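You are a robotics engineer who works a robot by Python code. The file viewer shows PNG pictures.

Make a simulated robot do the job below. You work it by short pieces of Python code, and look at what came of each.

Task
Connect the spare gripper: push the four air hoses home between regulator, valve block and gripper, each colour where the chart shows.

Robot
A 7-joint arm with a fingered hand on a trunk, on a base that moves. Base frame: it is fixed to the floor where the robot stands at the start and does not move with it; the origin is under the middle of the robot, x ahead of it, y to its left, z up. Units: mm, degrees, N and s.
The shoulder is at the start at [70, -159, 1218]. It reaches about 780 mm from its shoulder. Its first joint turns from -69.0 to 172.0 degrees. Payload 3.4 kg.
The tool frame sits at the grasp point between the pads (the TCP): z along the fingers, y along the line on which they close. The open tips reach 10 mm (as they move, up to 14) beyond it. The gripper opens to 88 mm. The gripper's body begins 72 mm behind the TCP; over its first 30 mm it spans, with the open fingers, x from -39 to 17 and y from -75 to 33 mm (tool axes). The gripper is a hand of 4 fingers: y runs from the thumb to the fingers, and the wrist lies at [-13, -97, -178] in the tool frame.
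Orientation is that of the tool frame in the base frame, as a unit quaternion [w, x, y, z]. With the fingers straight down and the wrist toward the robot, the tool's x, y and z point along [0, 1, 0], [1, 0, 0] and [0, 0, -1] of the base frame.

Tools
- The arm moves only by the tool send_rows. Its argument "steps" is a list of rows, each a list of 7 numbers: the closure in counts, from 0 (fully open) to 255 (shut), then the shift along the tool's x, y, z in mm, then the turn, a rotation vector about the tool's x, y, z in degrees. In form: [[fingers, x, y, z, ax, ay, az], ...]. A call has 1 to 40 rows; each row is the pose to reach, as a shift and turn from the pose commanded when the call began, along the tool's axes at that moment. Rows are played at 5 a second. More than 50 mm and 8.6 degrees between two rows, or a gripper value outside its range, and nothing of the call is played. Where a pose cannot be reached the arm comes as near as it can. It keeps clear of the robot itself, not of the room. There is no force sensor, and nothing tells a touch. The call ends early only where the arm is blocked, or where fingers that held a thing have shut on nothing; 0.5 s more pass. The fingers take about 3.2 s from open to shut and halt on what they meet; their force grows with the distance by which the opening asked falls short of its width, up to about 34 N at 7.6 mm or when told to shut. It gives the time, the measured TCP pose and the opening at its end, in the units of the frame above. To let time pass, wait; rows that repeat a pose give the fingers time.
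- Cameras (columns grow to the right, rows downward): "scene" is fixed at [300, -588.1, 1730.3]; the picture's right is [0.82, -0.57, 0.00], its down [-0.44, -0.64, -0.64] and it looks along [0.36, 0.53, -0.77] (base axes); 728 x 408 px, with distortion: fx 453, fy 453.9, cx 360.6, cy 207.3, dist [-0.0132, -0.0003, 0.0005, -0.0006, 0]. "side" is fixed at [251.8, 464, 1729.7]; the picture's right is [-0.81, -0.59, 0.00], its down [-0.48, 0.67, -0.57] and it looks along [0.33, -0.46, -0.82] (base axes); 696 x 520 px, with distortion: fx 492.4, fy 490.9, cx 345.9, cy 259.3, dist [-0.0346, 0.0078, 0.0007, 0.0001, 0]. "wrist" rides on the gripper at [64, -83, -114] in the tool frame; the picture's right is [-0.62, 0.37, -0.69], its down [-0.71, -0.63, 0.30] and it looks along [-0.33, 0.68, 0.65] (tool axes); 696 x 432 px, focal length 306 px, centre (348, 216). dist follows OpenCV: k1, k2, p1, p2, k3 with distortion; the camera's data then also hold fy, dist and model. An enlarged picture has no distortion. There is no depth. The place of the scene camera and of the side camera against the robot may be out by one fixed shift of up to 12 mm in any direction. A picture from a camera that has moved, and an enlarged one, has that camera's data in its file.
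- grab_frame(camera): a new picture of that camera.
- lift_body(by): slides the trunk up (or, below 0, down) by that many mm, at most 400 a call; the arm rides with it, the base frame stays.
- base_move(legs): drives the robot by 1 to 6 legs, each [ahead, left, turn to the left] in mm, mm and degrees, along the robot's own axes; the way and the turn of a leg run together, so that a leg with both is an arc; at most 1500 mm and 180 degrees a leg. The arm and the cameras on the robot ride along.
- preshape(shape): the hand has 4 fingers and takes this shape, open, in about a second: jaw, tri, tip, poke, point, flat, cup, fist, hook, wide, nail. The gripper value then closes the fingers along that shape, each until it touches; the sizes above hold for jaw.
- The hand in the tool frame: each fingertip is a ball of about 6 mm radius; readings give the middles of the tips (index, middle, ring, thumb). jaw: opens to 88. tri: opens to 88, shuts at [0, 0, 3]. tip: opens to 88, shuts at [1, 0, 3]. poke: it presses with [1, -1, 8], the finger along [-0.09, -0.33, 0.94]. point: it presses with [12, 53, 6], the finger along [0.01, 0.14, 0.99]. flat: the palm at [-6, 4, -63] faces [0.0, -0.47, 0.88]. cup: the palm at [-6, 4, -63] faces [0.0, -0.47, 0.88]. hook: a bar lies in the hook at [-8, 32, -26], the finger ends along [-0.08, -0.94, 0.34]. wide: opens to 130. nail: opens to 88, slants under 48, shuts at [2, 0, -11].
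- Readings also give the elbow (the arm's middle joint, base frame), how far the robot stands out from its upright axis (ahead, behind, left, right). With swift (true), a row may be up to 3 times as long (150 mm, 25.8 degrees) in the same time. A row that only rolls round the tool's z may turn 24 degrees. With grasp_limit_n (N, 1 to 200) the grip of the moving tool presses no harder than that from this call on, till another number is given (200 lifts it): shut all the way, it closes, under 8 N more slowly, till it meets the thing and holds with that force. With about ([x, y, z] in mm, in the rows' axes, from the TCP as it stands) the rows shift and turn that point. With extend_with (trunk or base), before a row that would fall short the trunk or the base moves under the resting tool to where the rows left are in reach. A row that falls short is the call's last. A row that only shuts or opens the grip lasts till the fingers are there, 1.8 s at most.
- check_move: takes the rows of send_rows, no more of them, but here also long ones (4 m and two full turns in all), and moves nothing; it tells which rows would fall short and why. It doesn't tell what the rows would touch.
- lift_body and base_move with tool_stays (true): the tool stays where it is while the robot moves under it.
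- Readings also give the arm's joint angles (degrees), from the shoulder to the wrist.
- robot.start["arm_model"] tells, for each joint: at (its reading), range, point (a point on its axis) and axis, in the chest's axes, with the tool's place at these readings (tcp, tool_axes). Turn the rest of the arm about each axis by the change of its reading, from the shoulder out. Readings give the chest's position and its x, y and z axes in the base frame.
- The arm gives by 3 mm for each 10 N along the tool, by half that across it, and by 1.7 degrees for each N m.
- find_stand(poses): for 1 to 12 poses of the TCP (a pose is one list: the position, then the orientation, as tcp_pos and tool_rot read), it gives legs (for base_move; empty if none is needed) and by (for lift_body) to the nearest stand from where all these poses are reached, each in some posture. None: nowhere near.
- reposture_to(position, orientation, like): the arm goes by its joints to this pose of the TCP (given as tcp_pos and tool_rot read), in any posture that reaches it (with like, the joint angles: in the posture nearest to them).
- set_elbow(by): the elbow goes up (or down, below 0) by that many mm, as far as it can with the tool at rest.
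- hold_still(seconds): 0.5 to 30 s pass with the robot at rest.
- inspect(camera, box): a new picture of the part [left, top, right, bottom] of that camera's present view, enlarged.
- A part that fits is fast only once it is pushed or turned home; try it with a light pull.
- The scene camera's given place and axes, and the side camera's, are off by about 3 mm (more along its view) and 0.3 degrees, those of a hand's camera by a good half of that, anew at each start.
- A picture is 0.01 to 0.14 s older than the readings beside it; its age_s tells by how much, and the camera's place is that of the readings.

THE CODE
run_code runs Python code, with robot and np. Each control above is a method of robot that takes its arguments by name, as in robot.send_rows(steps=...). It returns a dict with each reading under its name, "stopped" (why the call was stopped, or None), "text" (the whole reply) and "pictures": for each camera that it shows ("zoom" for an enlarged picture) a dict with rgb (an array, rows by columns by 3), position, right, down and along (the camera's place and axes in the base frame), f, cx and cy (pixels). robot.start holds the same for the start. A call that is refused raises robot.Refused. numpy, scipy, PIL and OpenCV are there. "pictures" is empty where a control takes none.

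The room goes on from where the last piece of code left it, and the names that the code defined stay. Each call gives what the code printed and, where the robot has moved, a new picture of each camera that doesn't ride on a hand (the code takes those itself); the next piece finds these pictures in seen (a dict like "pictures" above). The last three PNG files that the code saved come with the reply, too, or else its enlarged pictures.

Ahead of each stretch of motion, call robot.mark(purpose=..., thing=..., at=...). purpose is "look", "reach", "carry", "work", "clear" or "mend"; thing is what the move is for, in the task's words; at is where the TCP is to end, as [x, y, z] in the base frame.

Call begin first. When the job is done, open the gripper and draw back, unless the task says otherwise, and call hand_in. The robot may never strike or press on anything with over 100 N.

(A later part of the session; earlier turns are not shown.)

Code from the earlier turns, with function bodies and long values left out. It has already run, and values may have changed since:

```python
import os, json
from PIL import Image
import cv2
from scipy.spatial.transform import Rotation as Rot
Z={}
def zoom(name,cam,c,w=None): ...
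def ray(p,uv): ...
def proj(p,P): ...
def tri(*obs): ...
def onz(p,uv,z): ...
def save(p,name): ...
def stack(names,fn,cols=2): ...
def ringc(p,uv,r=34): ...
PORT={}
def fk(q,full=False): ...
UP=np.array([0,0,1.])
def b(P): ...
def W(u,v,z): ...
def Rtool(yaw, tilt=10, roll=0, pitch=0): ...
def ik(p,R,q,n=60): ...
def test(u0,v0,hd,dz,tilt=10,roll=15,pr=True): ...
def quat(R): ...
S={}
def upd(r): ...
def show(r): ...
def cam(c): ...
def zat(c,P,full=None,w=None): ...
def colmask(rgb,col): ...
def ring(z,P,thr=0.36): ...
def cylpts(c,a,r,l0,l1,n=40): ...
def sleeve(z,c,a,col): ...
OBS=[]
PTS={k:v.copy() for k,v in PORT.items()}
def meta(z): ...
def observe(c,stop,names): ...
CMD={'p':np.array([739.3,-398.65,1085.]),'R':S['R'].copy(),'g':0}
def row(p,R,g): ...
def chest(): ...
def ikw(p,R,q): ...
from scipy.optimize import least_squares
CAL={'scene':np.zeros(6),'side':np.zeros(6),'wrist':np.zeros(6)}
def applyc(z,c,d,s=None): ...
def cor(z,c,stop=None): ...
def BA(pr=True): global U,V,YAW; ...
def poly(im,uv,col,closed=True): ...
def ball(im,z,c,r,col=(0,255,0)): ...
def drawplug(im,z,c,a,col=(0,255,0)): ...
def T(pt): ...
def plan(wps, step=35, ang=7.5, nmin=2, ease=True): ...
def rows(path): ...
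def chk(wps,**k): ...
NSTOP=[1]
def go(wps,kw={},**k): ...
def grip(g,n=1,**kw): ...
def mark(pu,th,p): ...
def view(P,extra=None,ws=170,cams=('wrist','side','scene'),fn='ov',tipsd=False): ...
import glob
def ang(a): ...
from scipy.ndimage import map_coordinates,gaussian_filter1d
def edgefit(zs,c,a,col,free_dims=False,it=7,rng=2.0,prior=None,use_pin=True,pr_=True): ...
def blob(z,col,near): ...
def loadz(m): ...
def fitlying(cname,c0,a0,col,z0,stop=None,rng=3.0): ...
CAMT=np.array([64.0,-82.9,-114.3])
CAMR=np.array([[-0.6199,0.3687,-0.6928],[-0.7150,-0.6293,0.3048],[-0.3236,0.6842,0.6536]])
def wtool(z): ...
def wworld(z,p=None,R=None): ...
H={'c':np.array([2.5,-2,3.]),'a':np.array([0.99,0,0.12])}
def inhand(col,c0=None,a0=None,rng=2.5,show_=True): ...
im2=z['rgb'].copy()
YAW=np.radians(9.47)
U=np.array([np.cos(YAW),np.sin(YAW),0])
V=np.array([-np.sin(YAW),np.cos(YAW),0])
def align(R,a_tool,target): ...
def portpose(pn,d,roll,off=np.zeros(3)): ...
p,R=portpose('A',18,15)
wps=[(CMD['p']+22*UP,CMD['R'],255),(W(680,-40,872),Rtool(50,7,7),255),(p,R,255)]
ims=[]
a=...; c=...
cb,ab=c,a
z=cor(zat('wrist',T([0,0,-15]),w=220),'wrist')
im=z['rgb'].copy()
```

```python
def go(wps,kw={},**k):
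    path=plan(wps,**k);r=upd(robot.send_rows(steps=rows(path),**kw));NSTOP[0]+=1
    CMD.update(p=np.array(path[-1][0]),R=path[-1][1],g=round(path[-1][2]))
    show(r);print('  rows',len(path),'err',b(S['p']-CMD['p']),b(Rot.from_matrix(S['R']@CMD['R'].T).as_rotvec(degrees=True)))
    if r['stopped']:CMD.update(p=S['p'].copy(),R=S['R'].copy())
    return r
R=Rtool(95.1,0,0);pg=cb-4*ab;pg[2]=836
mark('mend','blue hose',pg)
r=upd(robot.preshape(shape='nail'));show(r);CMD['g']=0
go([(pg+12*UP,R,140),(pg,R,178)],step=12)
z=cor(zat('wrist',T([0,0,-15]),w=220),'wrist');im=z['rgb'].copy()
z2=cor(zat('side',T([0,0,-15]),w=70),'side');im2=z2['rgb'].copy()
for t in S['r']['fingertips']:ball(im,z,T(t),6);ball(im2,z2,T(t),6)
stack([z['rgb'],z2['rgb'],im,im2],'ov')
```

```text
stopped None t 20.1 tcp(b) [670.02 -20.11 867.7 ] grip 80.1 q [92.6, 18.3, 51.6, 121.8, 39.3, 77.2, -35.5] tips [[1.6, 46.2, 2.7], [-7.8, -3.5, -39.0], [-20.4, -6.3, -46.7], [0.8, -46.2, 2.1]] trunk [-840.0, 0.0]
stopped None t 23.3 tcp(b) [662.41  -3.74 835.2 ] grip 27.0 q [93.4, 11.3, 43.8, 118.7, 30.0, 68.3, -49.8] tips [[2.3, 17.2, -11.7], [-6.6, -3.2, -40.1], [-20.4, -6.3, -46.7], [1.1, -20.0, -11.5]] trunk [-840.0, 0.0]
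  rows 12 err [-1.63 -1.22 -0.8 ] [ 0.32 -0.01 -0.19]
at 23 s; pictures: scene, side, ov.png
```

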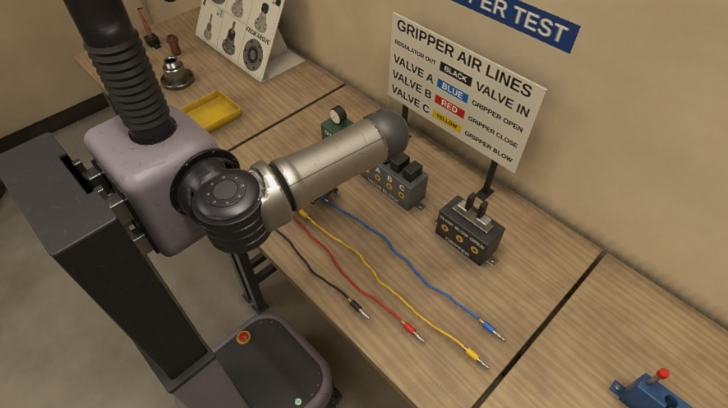

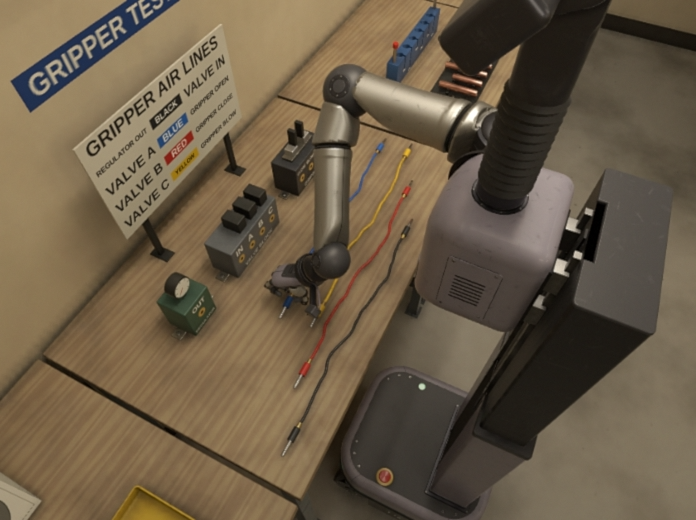

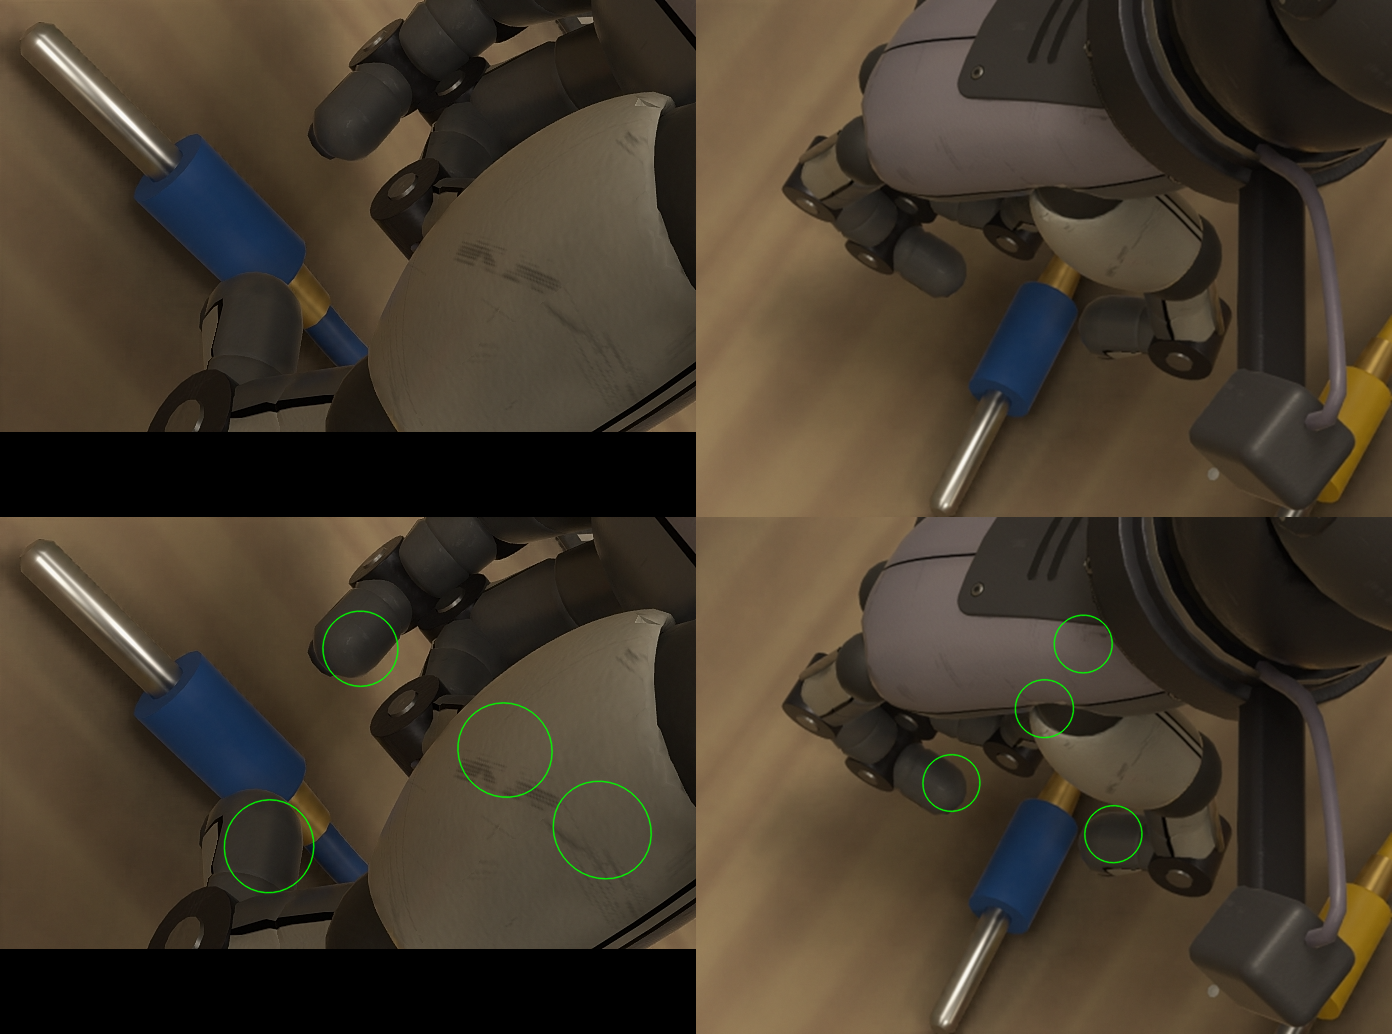

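```python
pg=cb-4.5*ab+1.0*U;pg[2]=814.3
mark('mend','blue hose',pg)
go([(pg,R,178)],step=8)
im0=inhand('b',[4.5,-1,-11.5],[1,0,0])
grip(255,grasp_limit_n=5)
im=inhand('b')
z2=cor(zat('side',T([0,0,-15]),w=70),'side');stack([im0,im,Z['hand']['rgb'],z2['rgb']],'ov')
```

```text
stopped None t 24.9 tcp(b) [665.82  -2.79 815.1 ] grip 27.0 q [90.7, 10.0, 42.4, 115.2, 27.7, 67.2, -48.8] tips [[1.2, 18.3, -11.2], [-6.7, -3.2, -39.2], [-21.1, -5.7, -45.6], [1.1, -20.0, -11.5]] trunk [-840.0, 0.0]
  rows 4 err [0.72 0.24 0.8 ] [ 0.4  -0.1  -0.19]
  fit n [71] med px 0.28 
in hand c [  4.1   -2.5  -12.13] yaw/pitch [-1.1 -0.4] tip [ 47.09  -3.33 -12.4 ] | world [662.96   1.   827.25] [96.   0.8]
   tip along -3.3 off [ 0.41 20.73  0.9 ]
   tip along -10.6 off [ -0.19  -0.91 -27.14]
   tip along -2.7 off [ -0.33 -17.55   0.61]
stopped None t 26.7 tcp(b) [665.47  -1.82 814.3 ] grip 11.9 q [90.7, 10.0, 42.3, 115.2, 27.5, 67.0, -48.9] tips [[2.9, 10.4, -12.6], [-7.2, -3.3, -45.7], [-20.4, -6.0, -51.9], [2.1, -12.8, -12.1]] trunk [-840.0, 0.0]
  err [0.38 1.21 0.  ]
  fit n [68] med px 0.26 
in hand c [  3.96  -0.68 -12.63] yaw/pitch [-0.7 -0.5] tip [ 46.95  -1.21 -12.98] | world [664.4    1.97 826.95] [96.   0.9]
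   tip along -1.2 off [ 0.14 11.07  0.02]
   tip along -10.9 off [ -0.31  -2.75 -33.16]
   tip along -1.7 off [ -0.14 -12.14   0.51]
at 27 s; pictures: scene, side, ov.png
```

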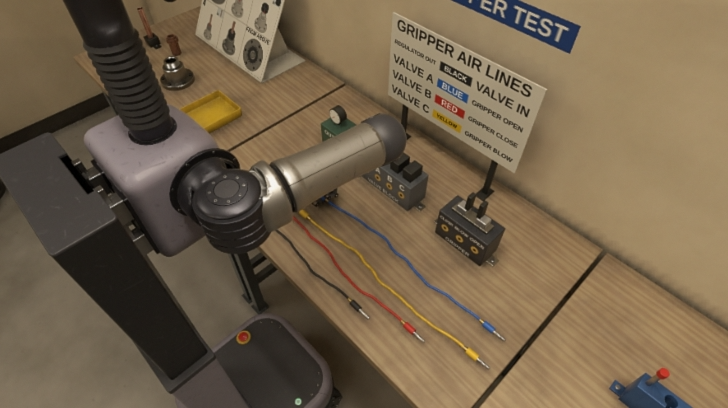

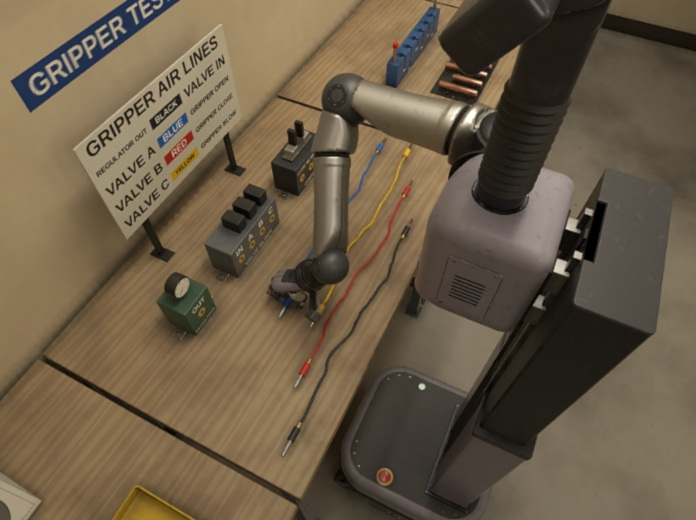

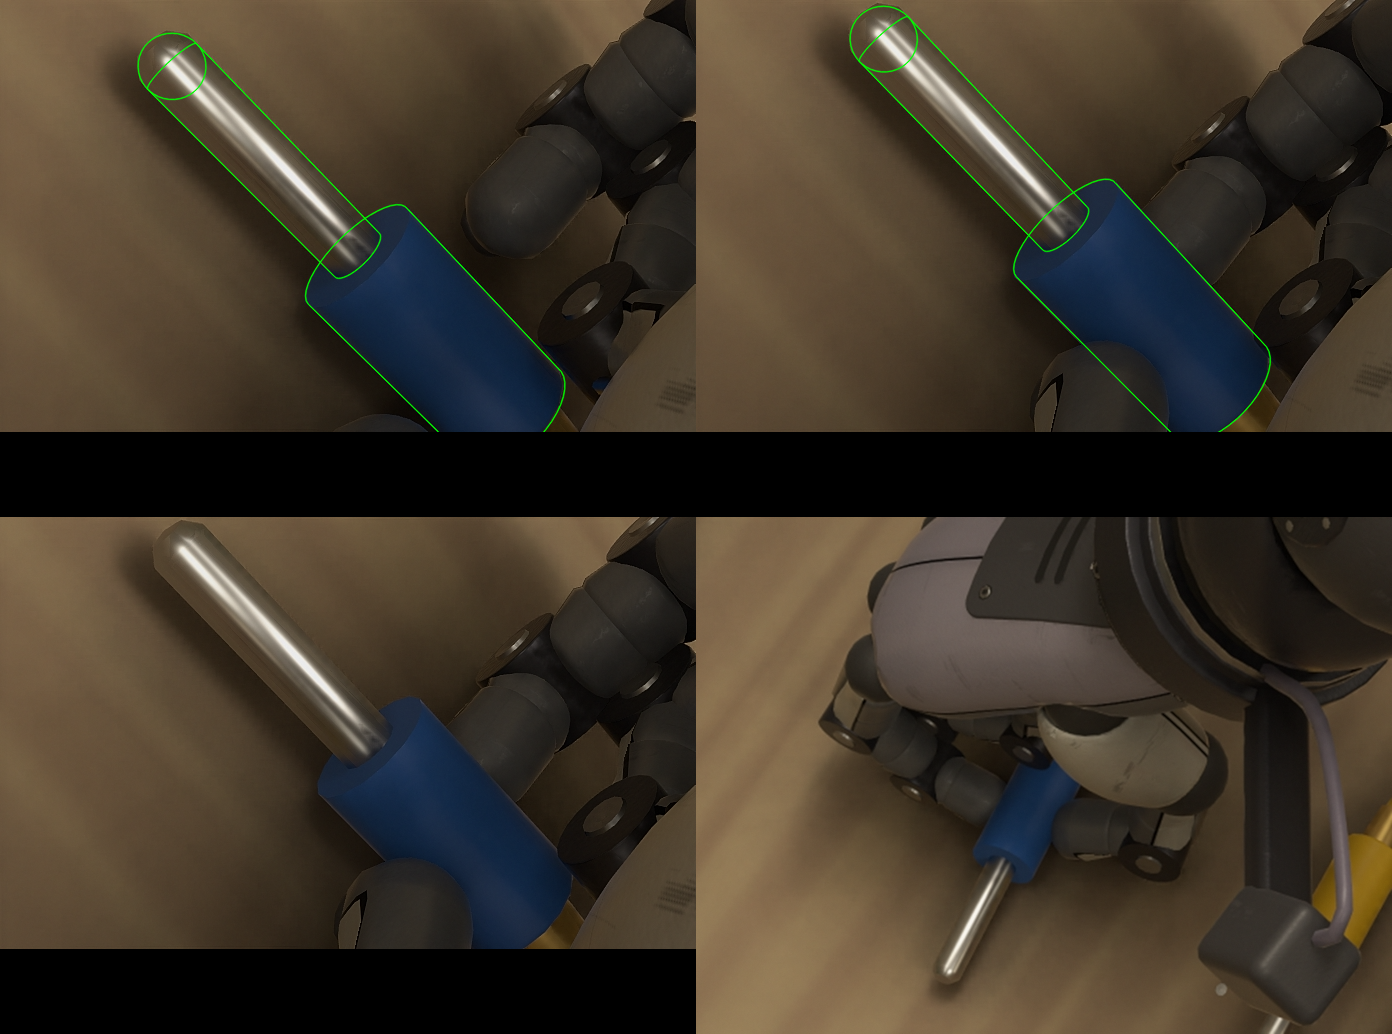

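```python
mark('carry','blue hose',PTS['A']-60*U-12*UP)
go([(CMD['p']+16*UP,R,255)],step=8,ease=False)
im=inhand('b')
z2=cor(zat('side',T([0,0,-15]),w=70),'side');stack([im,z2['rgb']],'ov')
```

```text
stopped None t 27.8 tcp(b) [664.86  -3.03 828.1 ] grip 10.5 q [93.1, 10.8, 43.1, 117.6, 29.3, 67.3, -49.5] tips [[3.4, 8.8, -10.9], [-6.6, -1.7, -48.2], [-21.3, -3.8, -53.9], [2.1, -12.8, -12.1]] trunk [-840.0, 0.0]
  rows 2 err [-0.23 -0.01 -2.2 ] [ 0.32 -0.01  0.13]
  fit n [68] med px 0.3 
in hand c [  3.77  -0.89 -12.06] yaw/pitch [-0.9 -3.3] tip [ 46.7   -1.56 -14.52] | world [663.63   0.58 840.18] [96.1  3.6]
   tip along -0.6 off [0.22 9.68 1.13]
   tip along -8.3 off [ -2.11  -0.94 -36.61]
   tip along -1.5 off [ -0.19 -11.93  -0.13]
at 28 s; pictures: scene, side, ov.png
```

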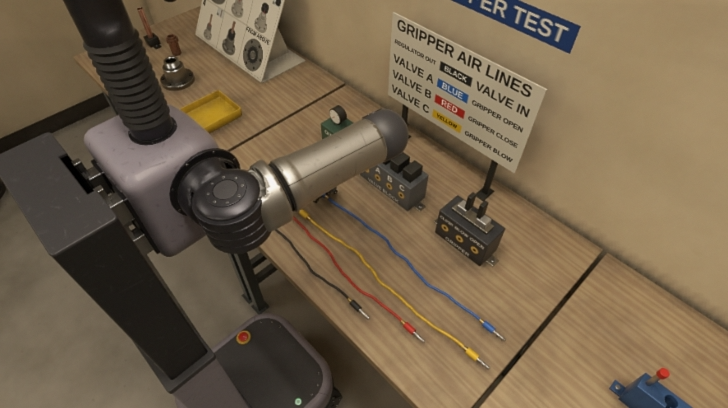

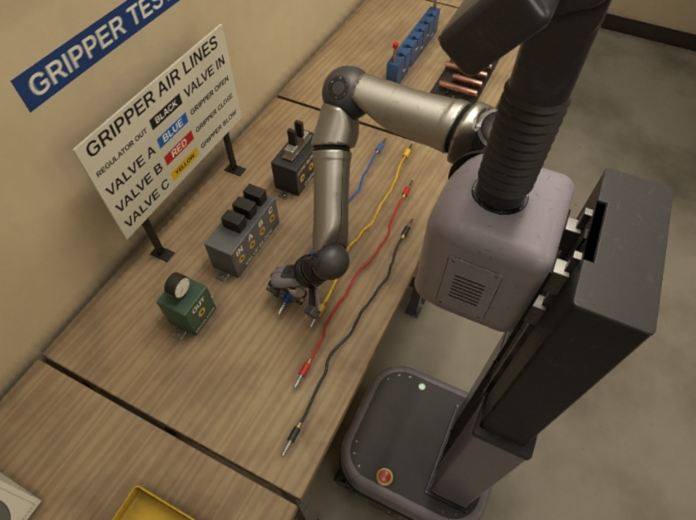

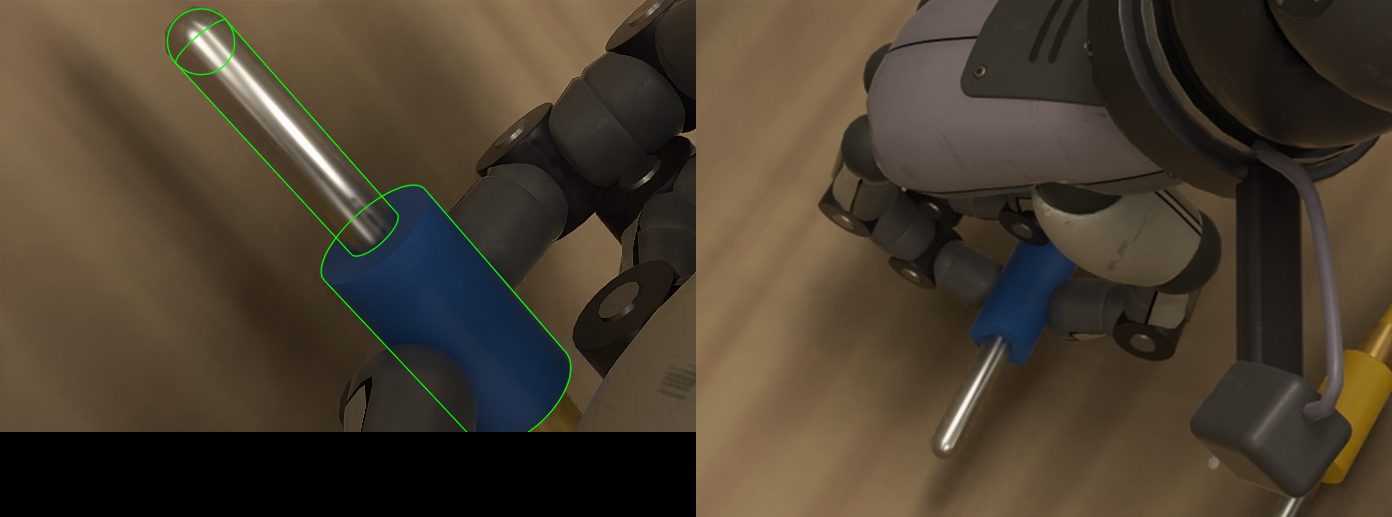

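```python
def portpose(pn,d,roll=0,off=np.zeros(3)):
    R=align(Rtool(0,0,roll),H['a'],U);return PTS[pn]+off-d*U-R@(H['c']+43*H['a']),R
p,R=portpose('A',18,5)
wps=[(W(682,-40,846),Rtool(50,0,2),255),(p,R,255)]
if 'every row' in chk(wps,step=15,ang=8):
    mark('carry','blue hose',p);go(wps,step=15,ang=8)
    im=inhand('b');save(cam('wrist'),'w1')
    z2=cor(zat('side',T([20,0,-15]),w=80),'side');stack([im,z2['rgb']],'ov')
```

```text
14 rows: every row is in reach
stopped None t 31.0 tcp(b) [729.31 -74.92 852.  ] grip 10.5 q [81.5, 14.3, 67.2, 84.8, 78.0, 96.3, -15.5] tips [[3.4, 8.8, -10.9], [-6.6, -1.7, -48.2], [-21.3, -3.8, -53.9], [2.1, -12.8, -12.1]] trunk [-840.0, 0.0]
  rows 14 err [ 1.3  -1.25 -0.94] [0.12 0.17 0.13]
  fit n [68] med px 0.47 
in hand c [  3.53  -0.93 -12.03] yaw/pitch [-6.2 -4.3] tip [ 46.16  -5.58 -15.24] | world [733.57 -75.09 863.82] [5.3 1.3]
   tip along -1.3 off [1.12 9.6  1.03]
   tip along -7.3 off [ -2.94  -1.55 -36.72]
   tip along -0.1 off [ -1.3  -11.88  -0.08]
at 31 s; pictures: scene, side, w1.png, ov.png
```

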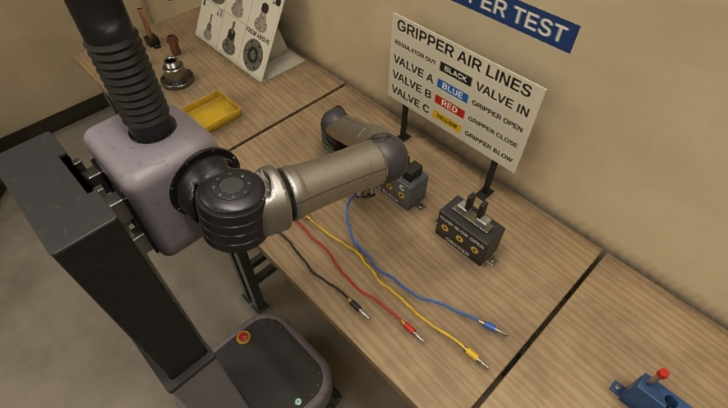

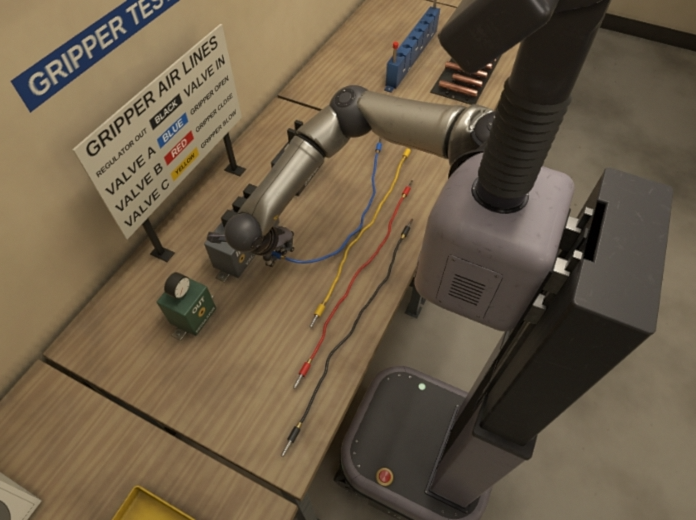

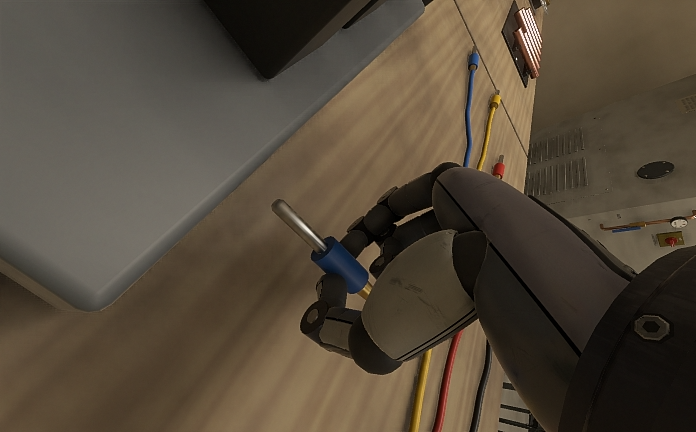

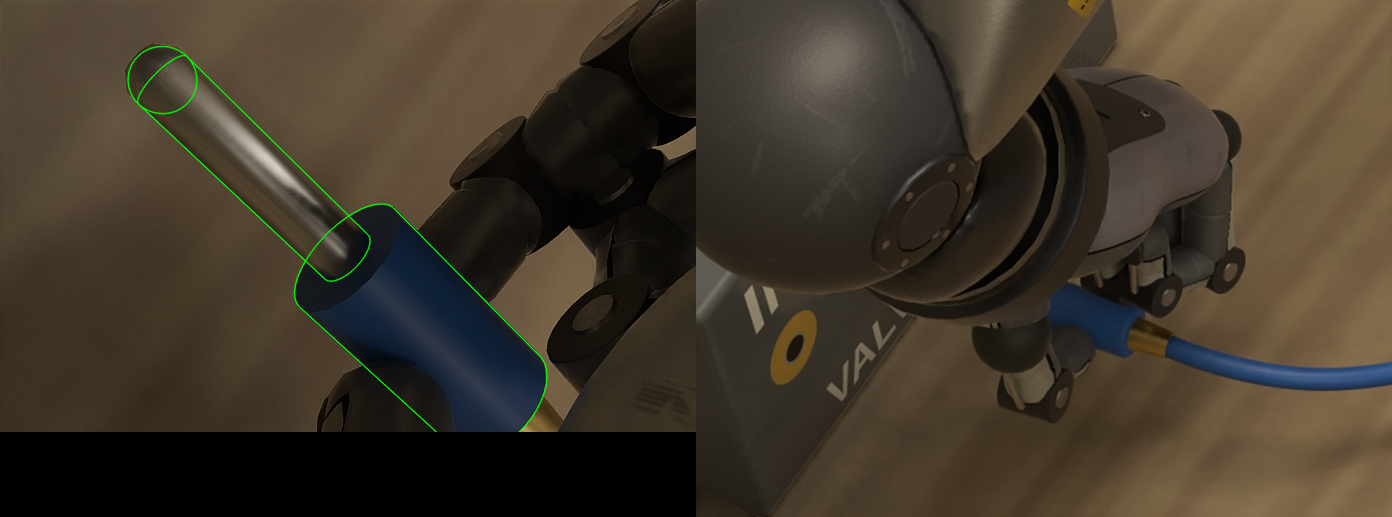

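```python
def fixedcheck(col,cams=('side','scene'),fit=True):
    ims=[];c0=T(H['c']);a0=S['R']@H['a'];zs=[]
    for cn in cams:
        z=cor(zat(cn,c0+12*a0,w=70),cn);im=z['rgb'].copy();drawplug(im,z,c0,a0);ims+=[z['rgb'],im];zs.append(z);Z[cn]=z
    stack(ims,'fx');return zs
zs=fixedcheck('b')
w=cam('wrist');print(b(w['position']-S['R']@CAMT),b(S['p']),b(CMD['p']))
zoom('blk','wrist',(150,250),300);save(Z['blk'],'blk')
```

```text
[728.93 -74.2  850.02] [729.31 -74.92 852.  ] [728.01 -73.66 852.94]
at 31 s; pictures: fx.png, blk.png
```

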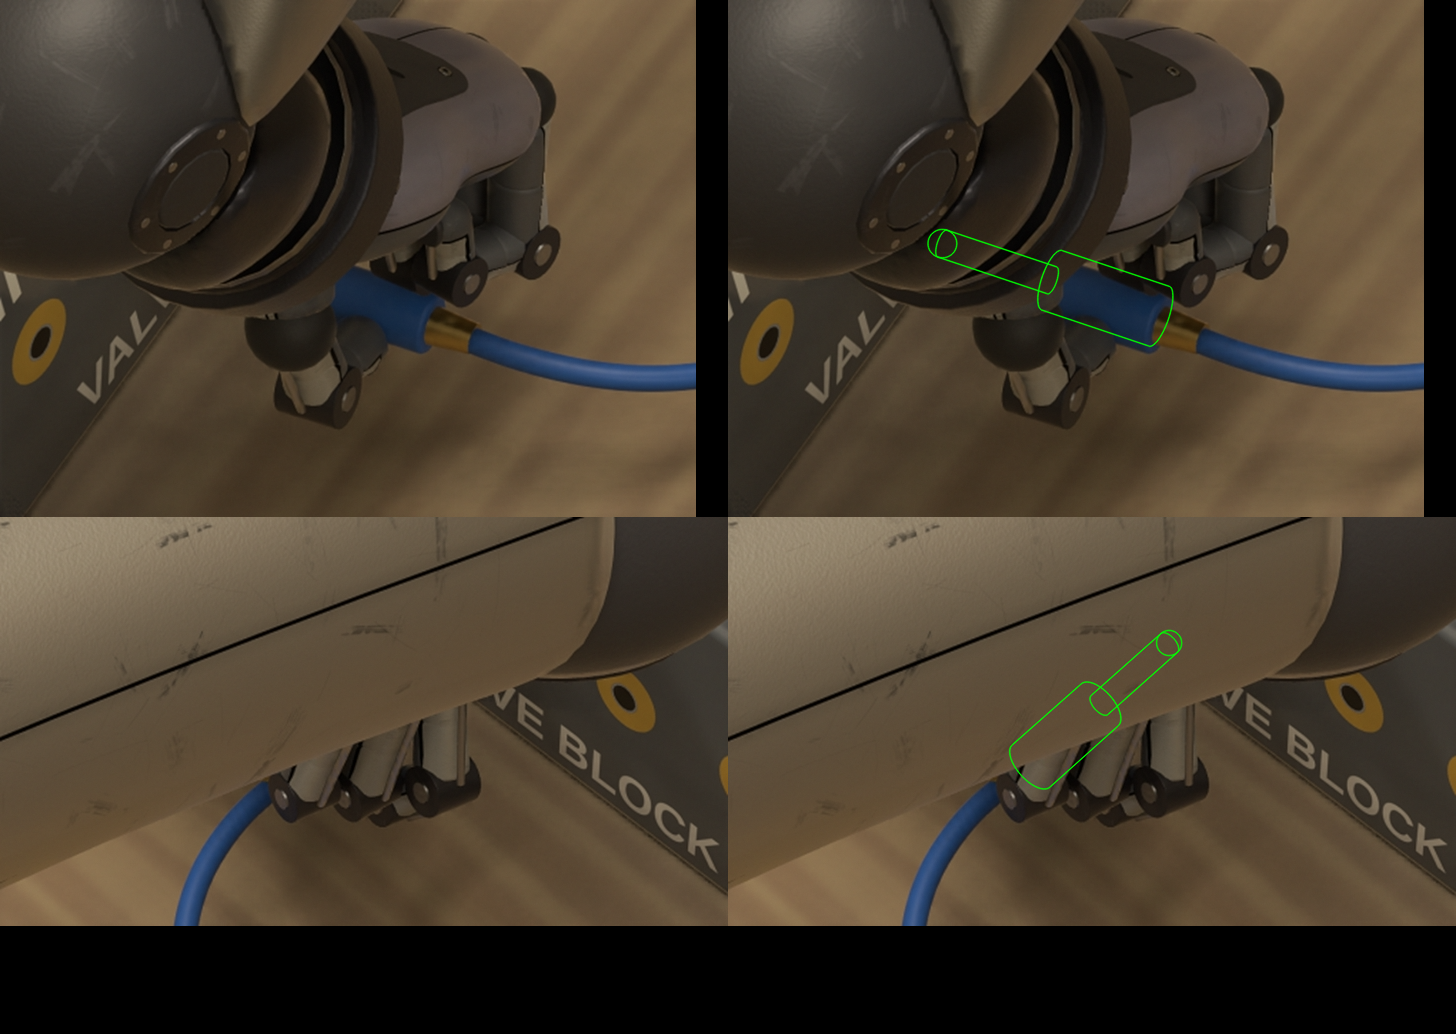

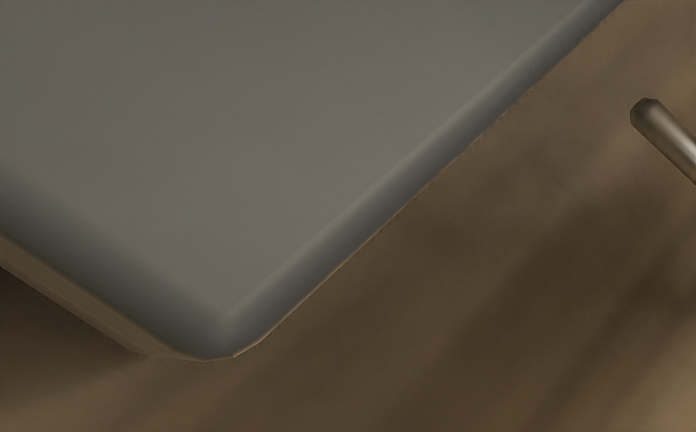

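```python
ZT=PTS['bL'][2]-7
def tolab(z):return cv2.GaussianBlur(cv2.cvtColor(z['rgb'],cv2.COLOR_RGB2LAB).astype(np.float32),(0,0),0.8)
def search(z,lab,P,Tn,rr,wt=(0.5,2,2),thr=1.2,tl=2.0):
    zz=(P-z['position'])@z['along'];uv=proj(z,P);t=proj(z,P+0.1*Tn)-uv;t/=np.linalg.norm(t,axis=1)[:,None]+1e-12;n=np.c_[-t[:,1],t[:,0]]
    rp=np.clip(rr*z['f']/np.maximum(zz,10),2,40);ss=np.arange(-rp.max()-1,rp.max()+1.01,0.25);pr=0
    for o in(-1,-.5,0,.5,1):
        q=uv[:,None]+ss[None,:,None]*n[:,None]+o*tl*t[:,None]
        pr=pr+np.stack([map_coordinates(lab[...,ch],[q[...,1],q[...,0]],order=1,mode='nearest') for ch in range(3)],-1)/5
    g=np.linalg.norm(gaussian_filter1d(pr,2,axis=1,order=1)*4*np.array(wt),axis=-1)
    pk=np.zeros_like(g);pk[:,1:-1]=g[:,1:-1]*((g[:,1:-1]>=g[:,2:])&(g[:,1:-1]>=g[:,:-2]));pk*=np.abs(ss)[None]<=rp[:,None]
    j=(pk*np.exp(-0.5*(ss[None]/(rp[:,None]*1.3))**2)).argmax(1);gm=pk[np.arange(len(j)),j];Hh,Wd=lab.shape[:2];q=uv+ss[j][:,None]*n
    return (gm>thr)&(zz>10)&(q[:,0]>3)&(q[:,1]>3)&(q[:,0]<Wd-4)&(q[:,1]<Hh-4),q,n
EDG=[(ax,s1,s2) for ax in range(3) for s1 in(0,1) for s2 in(0,1)]
def boxsil(B,cp,sel=None,n=24):
    lo=np.array([B[0],B[2],B[4]]);hi=np.array([B[1],B[3],B[5]]);rho=B[6];cb_=b(cp);P=[];Tn=[];out=[];M=np.array([U,V,UP])
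    for ax,s1,s2 in EDG:
        i,j=[k for k in range(3) if k!=ax]
        if ax!=2 and s2==0:continue
        c=np.array([hi[i]-rho if s1 else lo[i]+rho,hi[j]-rho if s2 else lo[j]+rho]);w=cb_[[i,j]]-c;D=np.linalg.norm(w);w/=D;k=min(rho/D,0.99)
        for sg in(1,-1):
            nn=w*k+sg*np.array([-w[1],w[0]])*np.sqrt(1-k*k)
            if (sel is None and nn[0]*(2*s1-1)>0 and nn[1]*(2*s2-1)>0) or (sel is not None and (ax,s1,s2,sg) in sel):
                out.append((ax,s1,s2,sg));p=np.zeros((n,3));p[:,ax]=np.linspace(lo[ax]+rho+1,hi[ax]-rho-1,n);p[:,[i,j]]=c+rho*nn;P.append(p@M);Tn.append(np.tile(M[ax],(n,1)))
    if not P:return np.zeros((0,3)),np.zeros((0,3)),out
    return np.vstack(P),np.vstack(Tn),out
def fitbox(B,zs,rng=3.0,rho=None):
    B=np.array(B,float);labs=[tolab(z) for z in zs];B0=B.copy()
    for k in range(5):
        M=[]
        for z,lab in zip(zs,labs):
            P,Tn,sel=boxsil(B,z['position']);M.append(search(z,lab,P,Tn,max(rng*0.6**k,0.6))+(sel,))
        def res(x):
            r=[]
            for z,(ok,q,n,sel) in zip(zs,M):r+=list(((proj(z,boxsil(x,z['position'],sel)[0])-q)*n).sum(1)[ok])
            return np.r_[r,(x-B0)/np.array([5,5,5,5,.01,5,1 if rho is None else .01])]
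        sol=least_squares(res,B,loss='soft_l1' if k<2 else 'cauchy',f_scale=0.4);B=sol.x
    print(B,'size',B[1:6:2]-B[0:6:2],'mid v',(B[2]+B[3])/2,[int(m[0].sum()) for m in M],np.median(np.abs(sol.fun)).round(2));return B
def wfull(stop):
    m=[o[2] for o in OBS if o[0]=='wrist' and o[1]==stop][0]
    for f in sorted(glob.glob('pics/*_wrist.json')):
        j=json.load(open(f))
        if np.allclose(j['position'],m['position'],atol=0.06):
            z={k:(np.array(v) if isinstance(v,list) else v) for k,v in j.items()};z['rgb']=np.array(Image.open(f[:-4]+'png').convert('RGB'));return cor(z,'wrist',stop)
BOX={}
zv=[cor(Z['sc_val'],'scene'),cor(Z['si_val'],'side'),cor(Z['sc_reg'],'scene'),cor(Z['si_gr'],'side'),wfull(7),wfull(2)]
BOX['val']=fitbox([793.5,863.5,-184,-6,ZT,ZT+90,2.5],zv)
zg=[cor(Z['sc_gr'],'scene'),cor(Z['si_gr'],'side'),wfull(0)]
BOX['gr']=fitbox([793.3,863.3,-415,-276,ZT,ZT+90,BOX['val'][6]],zg,rho=1)
zr=[cor(Z['sc_reg'],'scene'),cor(Z['si_reg'],'side'),wfull(1)]
BOX['reg']=fitbox([793.7,863.7,79,152,ZT,ZT+90,BOX['val'][6]],zr,rho=1)
for pn in'ABC':
    v=b(PTS[pn])[1];BOX['s'+pn]=fitbox([806,851,v-14,v+14,ZT+90,ZT+124,1.5],zv)
print({k:b(PTS[k]) for k in PORT})
def drawboxes(im,z):
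    for B in BOX.values():
        P=boxsil(B,z['position'])[0];P=P[(P-z['position'])@z['along']>10]
        for uv in proj(z,P):
            if abs(uv).max()<3000:cv2.circle(im,tuple(np.round(uv*16).astype(int)),12,(0,255,0),-1,cv2.LINE_AA,4)
    return im
wn=wworld(cam('wrist'))
stack([drawboxes(z['rgb'].copy(),z) for z in(zv[0],zv[1],zv[4],wn)],'ov')
```

```text
[ 793.48  864.03 -185.46   -4.29  819.38  910.45    4.39] size [ 70.55 181.16  91.07] mid v -94.87481623350128 [71, 68, 46, 16, 50, 49] 0.24
[ 793.31  863.99 -415.71 -275.06  819.38  910.34    4.39] size [ 70.68 140.65  90.96] mid v -345.3855930372512 [88, 85, 90] 0.22
[793.12 863.89  77.88 153.6  819.38 910.63   4.39] size [70.78 75.71 91.26] mid v 115.74040506237768 [77, 74, 78] 0.25
[805.98 851.35 -88.4  -59.1  909.38 942.59   4.49] size [45.37 29.3  33.22] mid v -73.75136379212584 [94, 96, 94, 0, 96, 96] 0.24
[ 806.67  850.68 -130.17 -101.75  909.38  942.32    2.6 ] size [44.01 28.43 32.94] mid v -115.96090862167031 [94, 93, 41, 22, 76, 75] 0.25
[ 806.5   850.92 -172.42 -143.83  909.38  942.31    3.09] size [44.42 28.59 32.93] mid v -158.1243281953461 [96, 44, 0, 91, 75, 75] 0.24
{'OUT': array([793.53, 115.63, 864.8 ]), 'IN': array([793.5 , -31.84, 864.75]), 'A': array([793.48, -73.87, 864.79]), 'B': array([ 793.52, -116.06,  864.77]), 'C': array([ 793.51, -158.17,  864.75]), 'CLOSE': array([ 793.53, -301.53,  864.75]), 'BLOW': array([ 793.55, -345.56,  864.77]), 'OPEN': array([ 793.52, -389.61,  864.75])}
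at 31 s; pictures: ov.png
```

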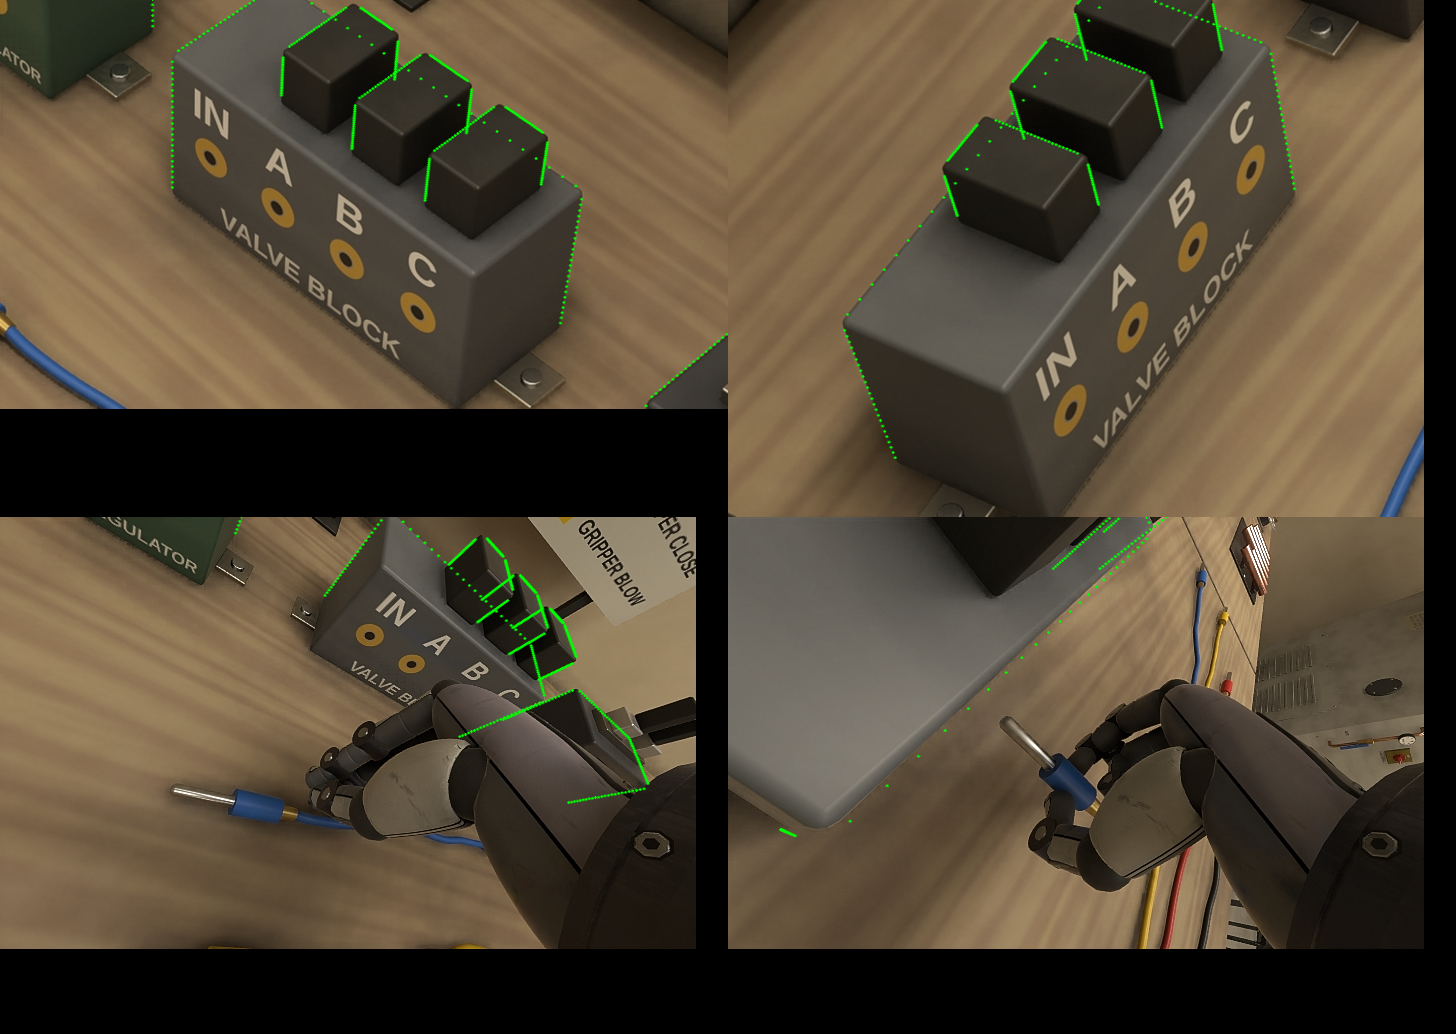

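```python
ZT=819.85
for k,(vm,L) in dict(val=(-94.95,180),gr=(-345.5,140),reg=(115.68,75)).items():BOX[k]=np.array([793.75,863.75,vm-L/2,vm+L/2,ZT,ZT+90,2.8])
for pn in'ABC':
    v=b(PTS[pn])[1];BOX['s'+pn]=np.array([806.7,850.7,v-14,v+14,ZT+90,ZT+122,2.0])
def boxlines(B,cp):
    lo=np.array([B[0],B[2],B[4]]);hi=np.array([B[1],B[3],B[5]]);rho=B[6];cb_=b(cp);M=np.array([U,V,UP])
    for ax,s1,s2 in EDG:
        i,j=[k for k in range(3) if k!=ax]
        c=np.array([hi[i]-rho if s1 else lo[i]+rho,hi[j]-rho if s2 else lo[j]+rho]);w=cb_[[i,j]]-c;D=np.linalg.norm(w);w/=D;k=min(rho/D,0.99)
        for sg in(1,-1):
            nn=w*k+sg*np.array([-w[1],w[0]])*np.sqrt(1-k*k)
            if nn[0]*(2*s1-1)>0 and nn[1]*(2*s2-1)>0:
                t=np.arange(lo[ax]+rho+1,hi[ax]-rho-1,0.5);p=np.zeros((len(t),3));p[:,ax]=t;p[:,[i,j]]=c+rho*nn;yield p@M,M[ax]
def occl(P,cp,skip):
    o=b(cp);d=b(P)-o;hid=np.zeros(len(P),bool)
    for k,B in BOX.items():
        if k==skip:continue
        t1=(B[0:6:2]-o)/d;t2=(B[1:6:2]-o)/d;tn=np.minimum(t1,t2).max(1);tf=np.maximum(t1,t2).min(1);hid|=(tn<tf)&(tn<0.995)&(tf>0)
    return hid
def silpts(z):
    Ps=[];Ts=[];Hh,Wd=z['rgb'].shape[:2]
    for k,B in BOX.items():
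        for P,t in boxlines(B,z['position']):
            P=P[((P-z['position'])@z['along']>12)];
            if len(P)==0:continue
            P=P[~occl(P,z['position'],k)];uv=proj(z,P);last=None
            for p,q in zip(P,uv):
                if 4<q[0]<Wd-5 and 4<q[1]<Hh-5 and(last is None or np.linalg.norm(q-last)>8):Ps.append(p);Ts.append(t);last=q
    return np.array(Ps),np.array(Ts)
WOFF=[np.zeros(3)]
def locate(rng=3.5,pr=True):
    w=cam('wrist');lab=tolab(w);p0=(S['p']+w['position']-S['R']@CAMT)/2;R0_=S['R'];x=np.r_[WOFF[0],0,0,0]
    cpt=wtool(w)['position']
    def pose(x):
        R=Rot.from_rotvec(x[3:],degrees=True).as_matrix()@R0_;return p0+x[:3]+(R0_-R)@cpt,R
    for k in range(6):
        z=wworld(w,*pose(x));P,Tn=silpts(z);ok,q,n=search(z,lab,P,Tn,max(rng*0.6**k,0.5))
        def res(x):return np.r_[((proj(wworld(w,*pose(x)),P)-q)*n).sum(1)[ok]/2,(x[:3]-WOFF[0])/1.5,x[3:]/0.15]
        sol=least_squares(res,x,loss='soft_l1',f_scale=0.5);x=sol.x
    p,R=pose(x);z=wworld(w,p,R);im=w['rgb'].copy()
    for uv,o in zip(proj(z,P),ok):cv2.circle(im,tuple(np.round(uv*16).astype(int)),14,(0,255,0) if o else(255,0,0),-1,cv2.LINE_AA,4)
    J=sol.jac;C=np.linalg.inv(J.T@J)[:3,:3];M=np.array([U,V,UP])
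    if pr:print('locate: shift',b(x[:3]),'sd',np.sqrt(np.diag(M@C@M.T)),'rot',b(x[3:]),'n',ok.sum(),len(ok),'med px',(2*np.median(np.abs(sol.fun))).round(2))
    S['pl'],S['Rl']=p,R;return im
im=locate()
c=S['pl']+S['Rl']@H['c'];a=S['Rl']@H['a'];print('tip-port',b(c+43*a-PTS['A']),'c',b(c),ang(a))
z=Z['side'];im2=z['rgb'].copy();drawplug(im2,z,c,a);stack([im,im2],'ov')
```

```text
locate: shift [-0.92  0.64 -0.58] sd [0.19 0.35 0.25] rot [-0.04  0.01 -0.06] n 87 88 med px 0.23
tip-port [-18.32   3.72  -1.48] c [732.36 -74.09 862.32] [5.3 1.3]
at 31 s; pictures: ov.png
```

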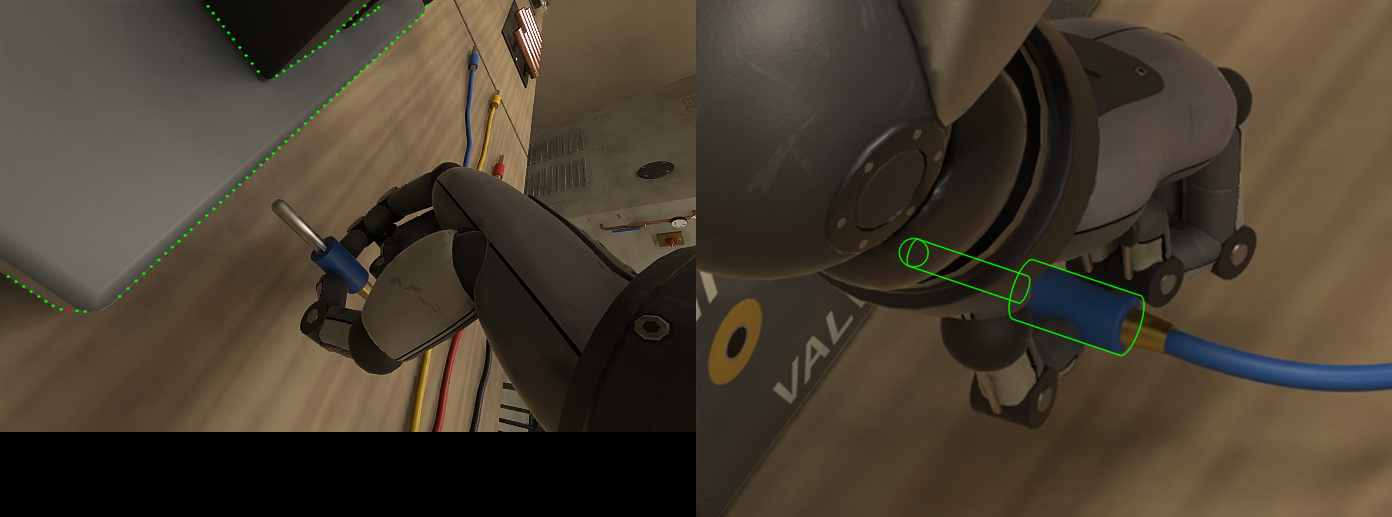

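```python
def state(pn):
    c=S['pl']+S['Rl']@H['c'];a=S['Rl']@H['a'];print(pn,'tip-port',b(c+43*a-PTS[pn]),'shoulder-port',b(c+13*a-PTS[pn]),'yaw/pitch',ang(a));return c,a
def corrected(pn,d,gain=1.0):
    c=S['pl']+S['Rl']@H['c'];a=S['Rl']@H['a'];k=np.cross(a,U)
    dR=Rot.from_rotvec(k*gain).as_matrix();tip=H['c']+43*H['a']
    pnew=PTS[pn]-d*U-dR@S['Rl']@tip
    return CMD['p']+pnew-S['pl'],dR@CMD['R']
def look(col,pn,side=True,rng=2.5):
    i1=inhand(col,show_=False,rng=rng);i2=locate();c,a=state(pn);ims=[i1,i2]
    if side:
        for cn in('side','scene'):
            z=cor(zat(cn,c+12*a,w=80),cn);im=z['rgb'].copy();drawplug(im,z,c,a);ims.append(im);Z[cn]=z
    stack(ims,'ov')
p,R=corrected('A',5)
mark('carry','blue hose',p)
go([(p,R,255)],step=6)
look('b','A')
```

```text
stopped None t 32.3 tcp(b) [741.25 -73.26 854.2 ] grip 9.6 q [81.0, 12.6, 68.8, 78.1, 81.2, 97.5, -16.5] tips [[3.4, 8.8, -10.9], [-8.0, -2.6, -47.3], [-21.3, -3.8, -53.9], [2.0, -14.3, -10.8]] trunk [-840.0, 0.0]
  rows 4 err [ 0.35 -0.21 -1.3 ] [0.19 0.09 0.16]
  fit n [51] med px 0.3 
in hand c [  4.04  -1.56 -11.76] yaw/pitch [-6.6 -6.5] tip [ 46.47  -6.48 -16.64] | world [746.28 -73.25 865.67] [0.3 2.3]
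locate: shift [-0.44  0.58 -0.74] sd [0.21 0.17 0.17] rot [ 0.02  0.06 -0.  ] n 99 99 med px 0.16
A tip-port [-4.43  1.52  1.83] shoulder-port [-34.41   1.38   0.63] yaw/pitch [0.3 2.3]
at 32 s; pictures: scene, side, ov.png
```

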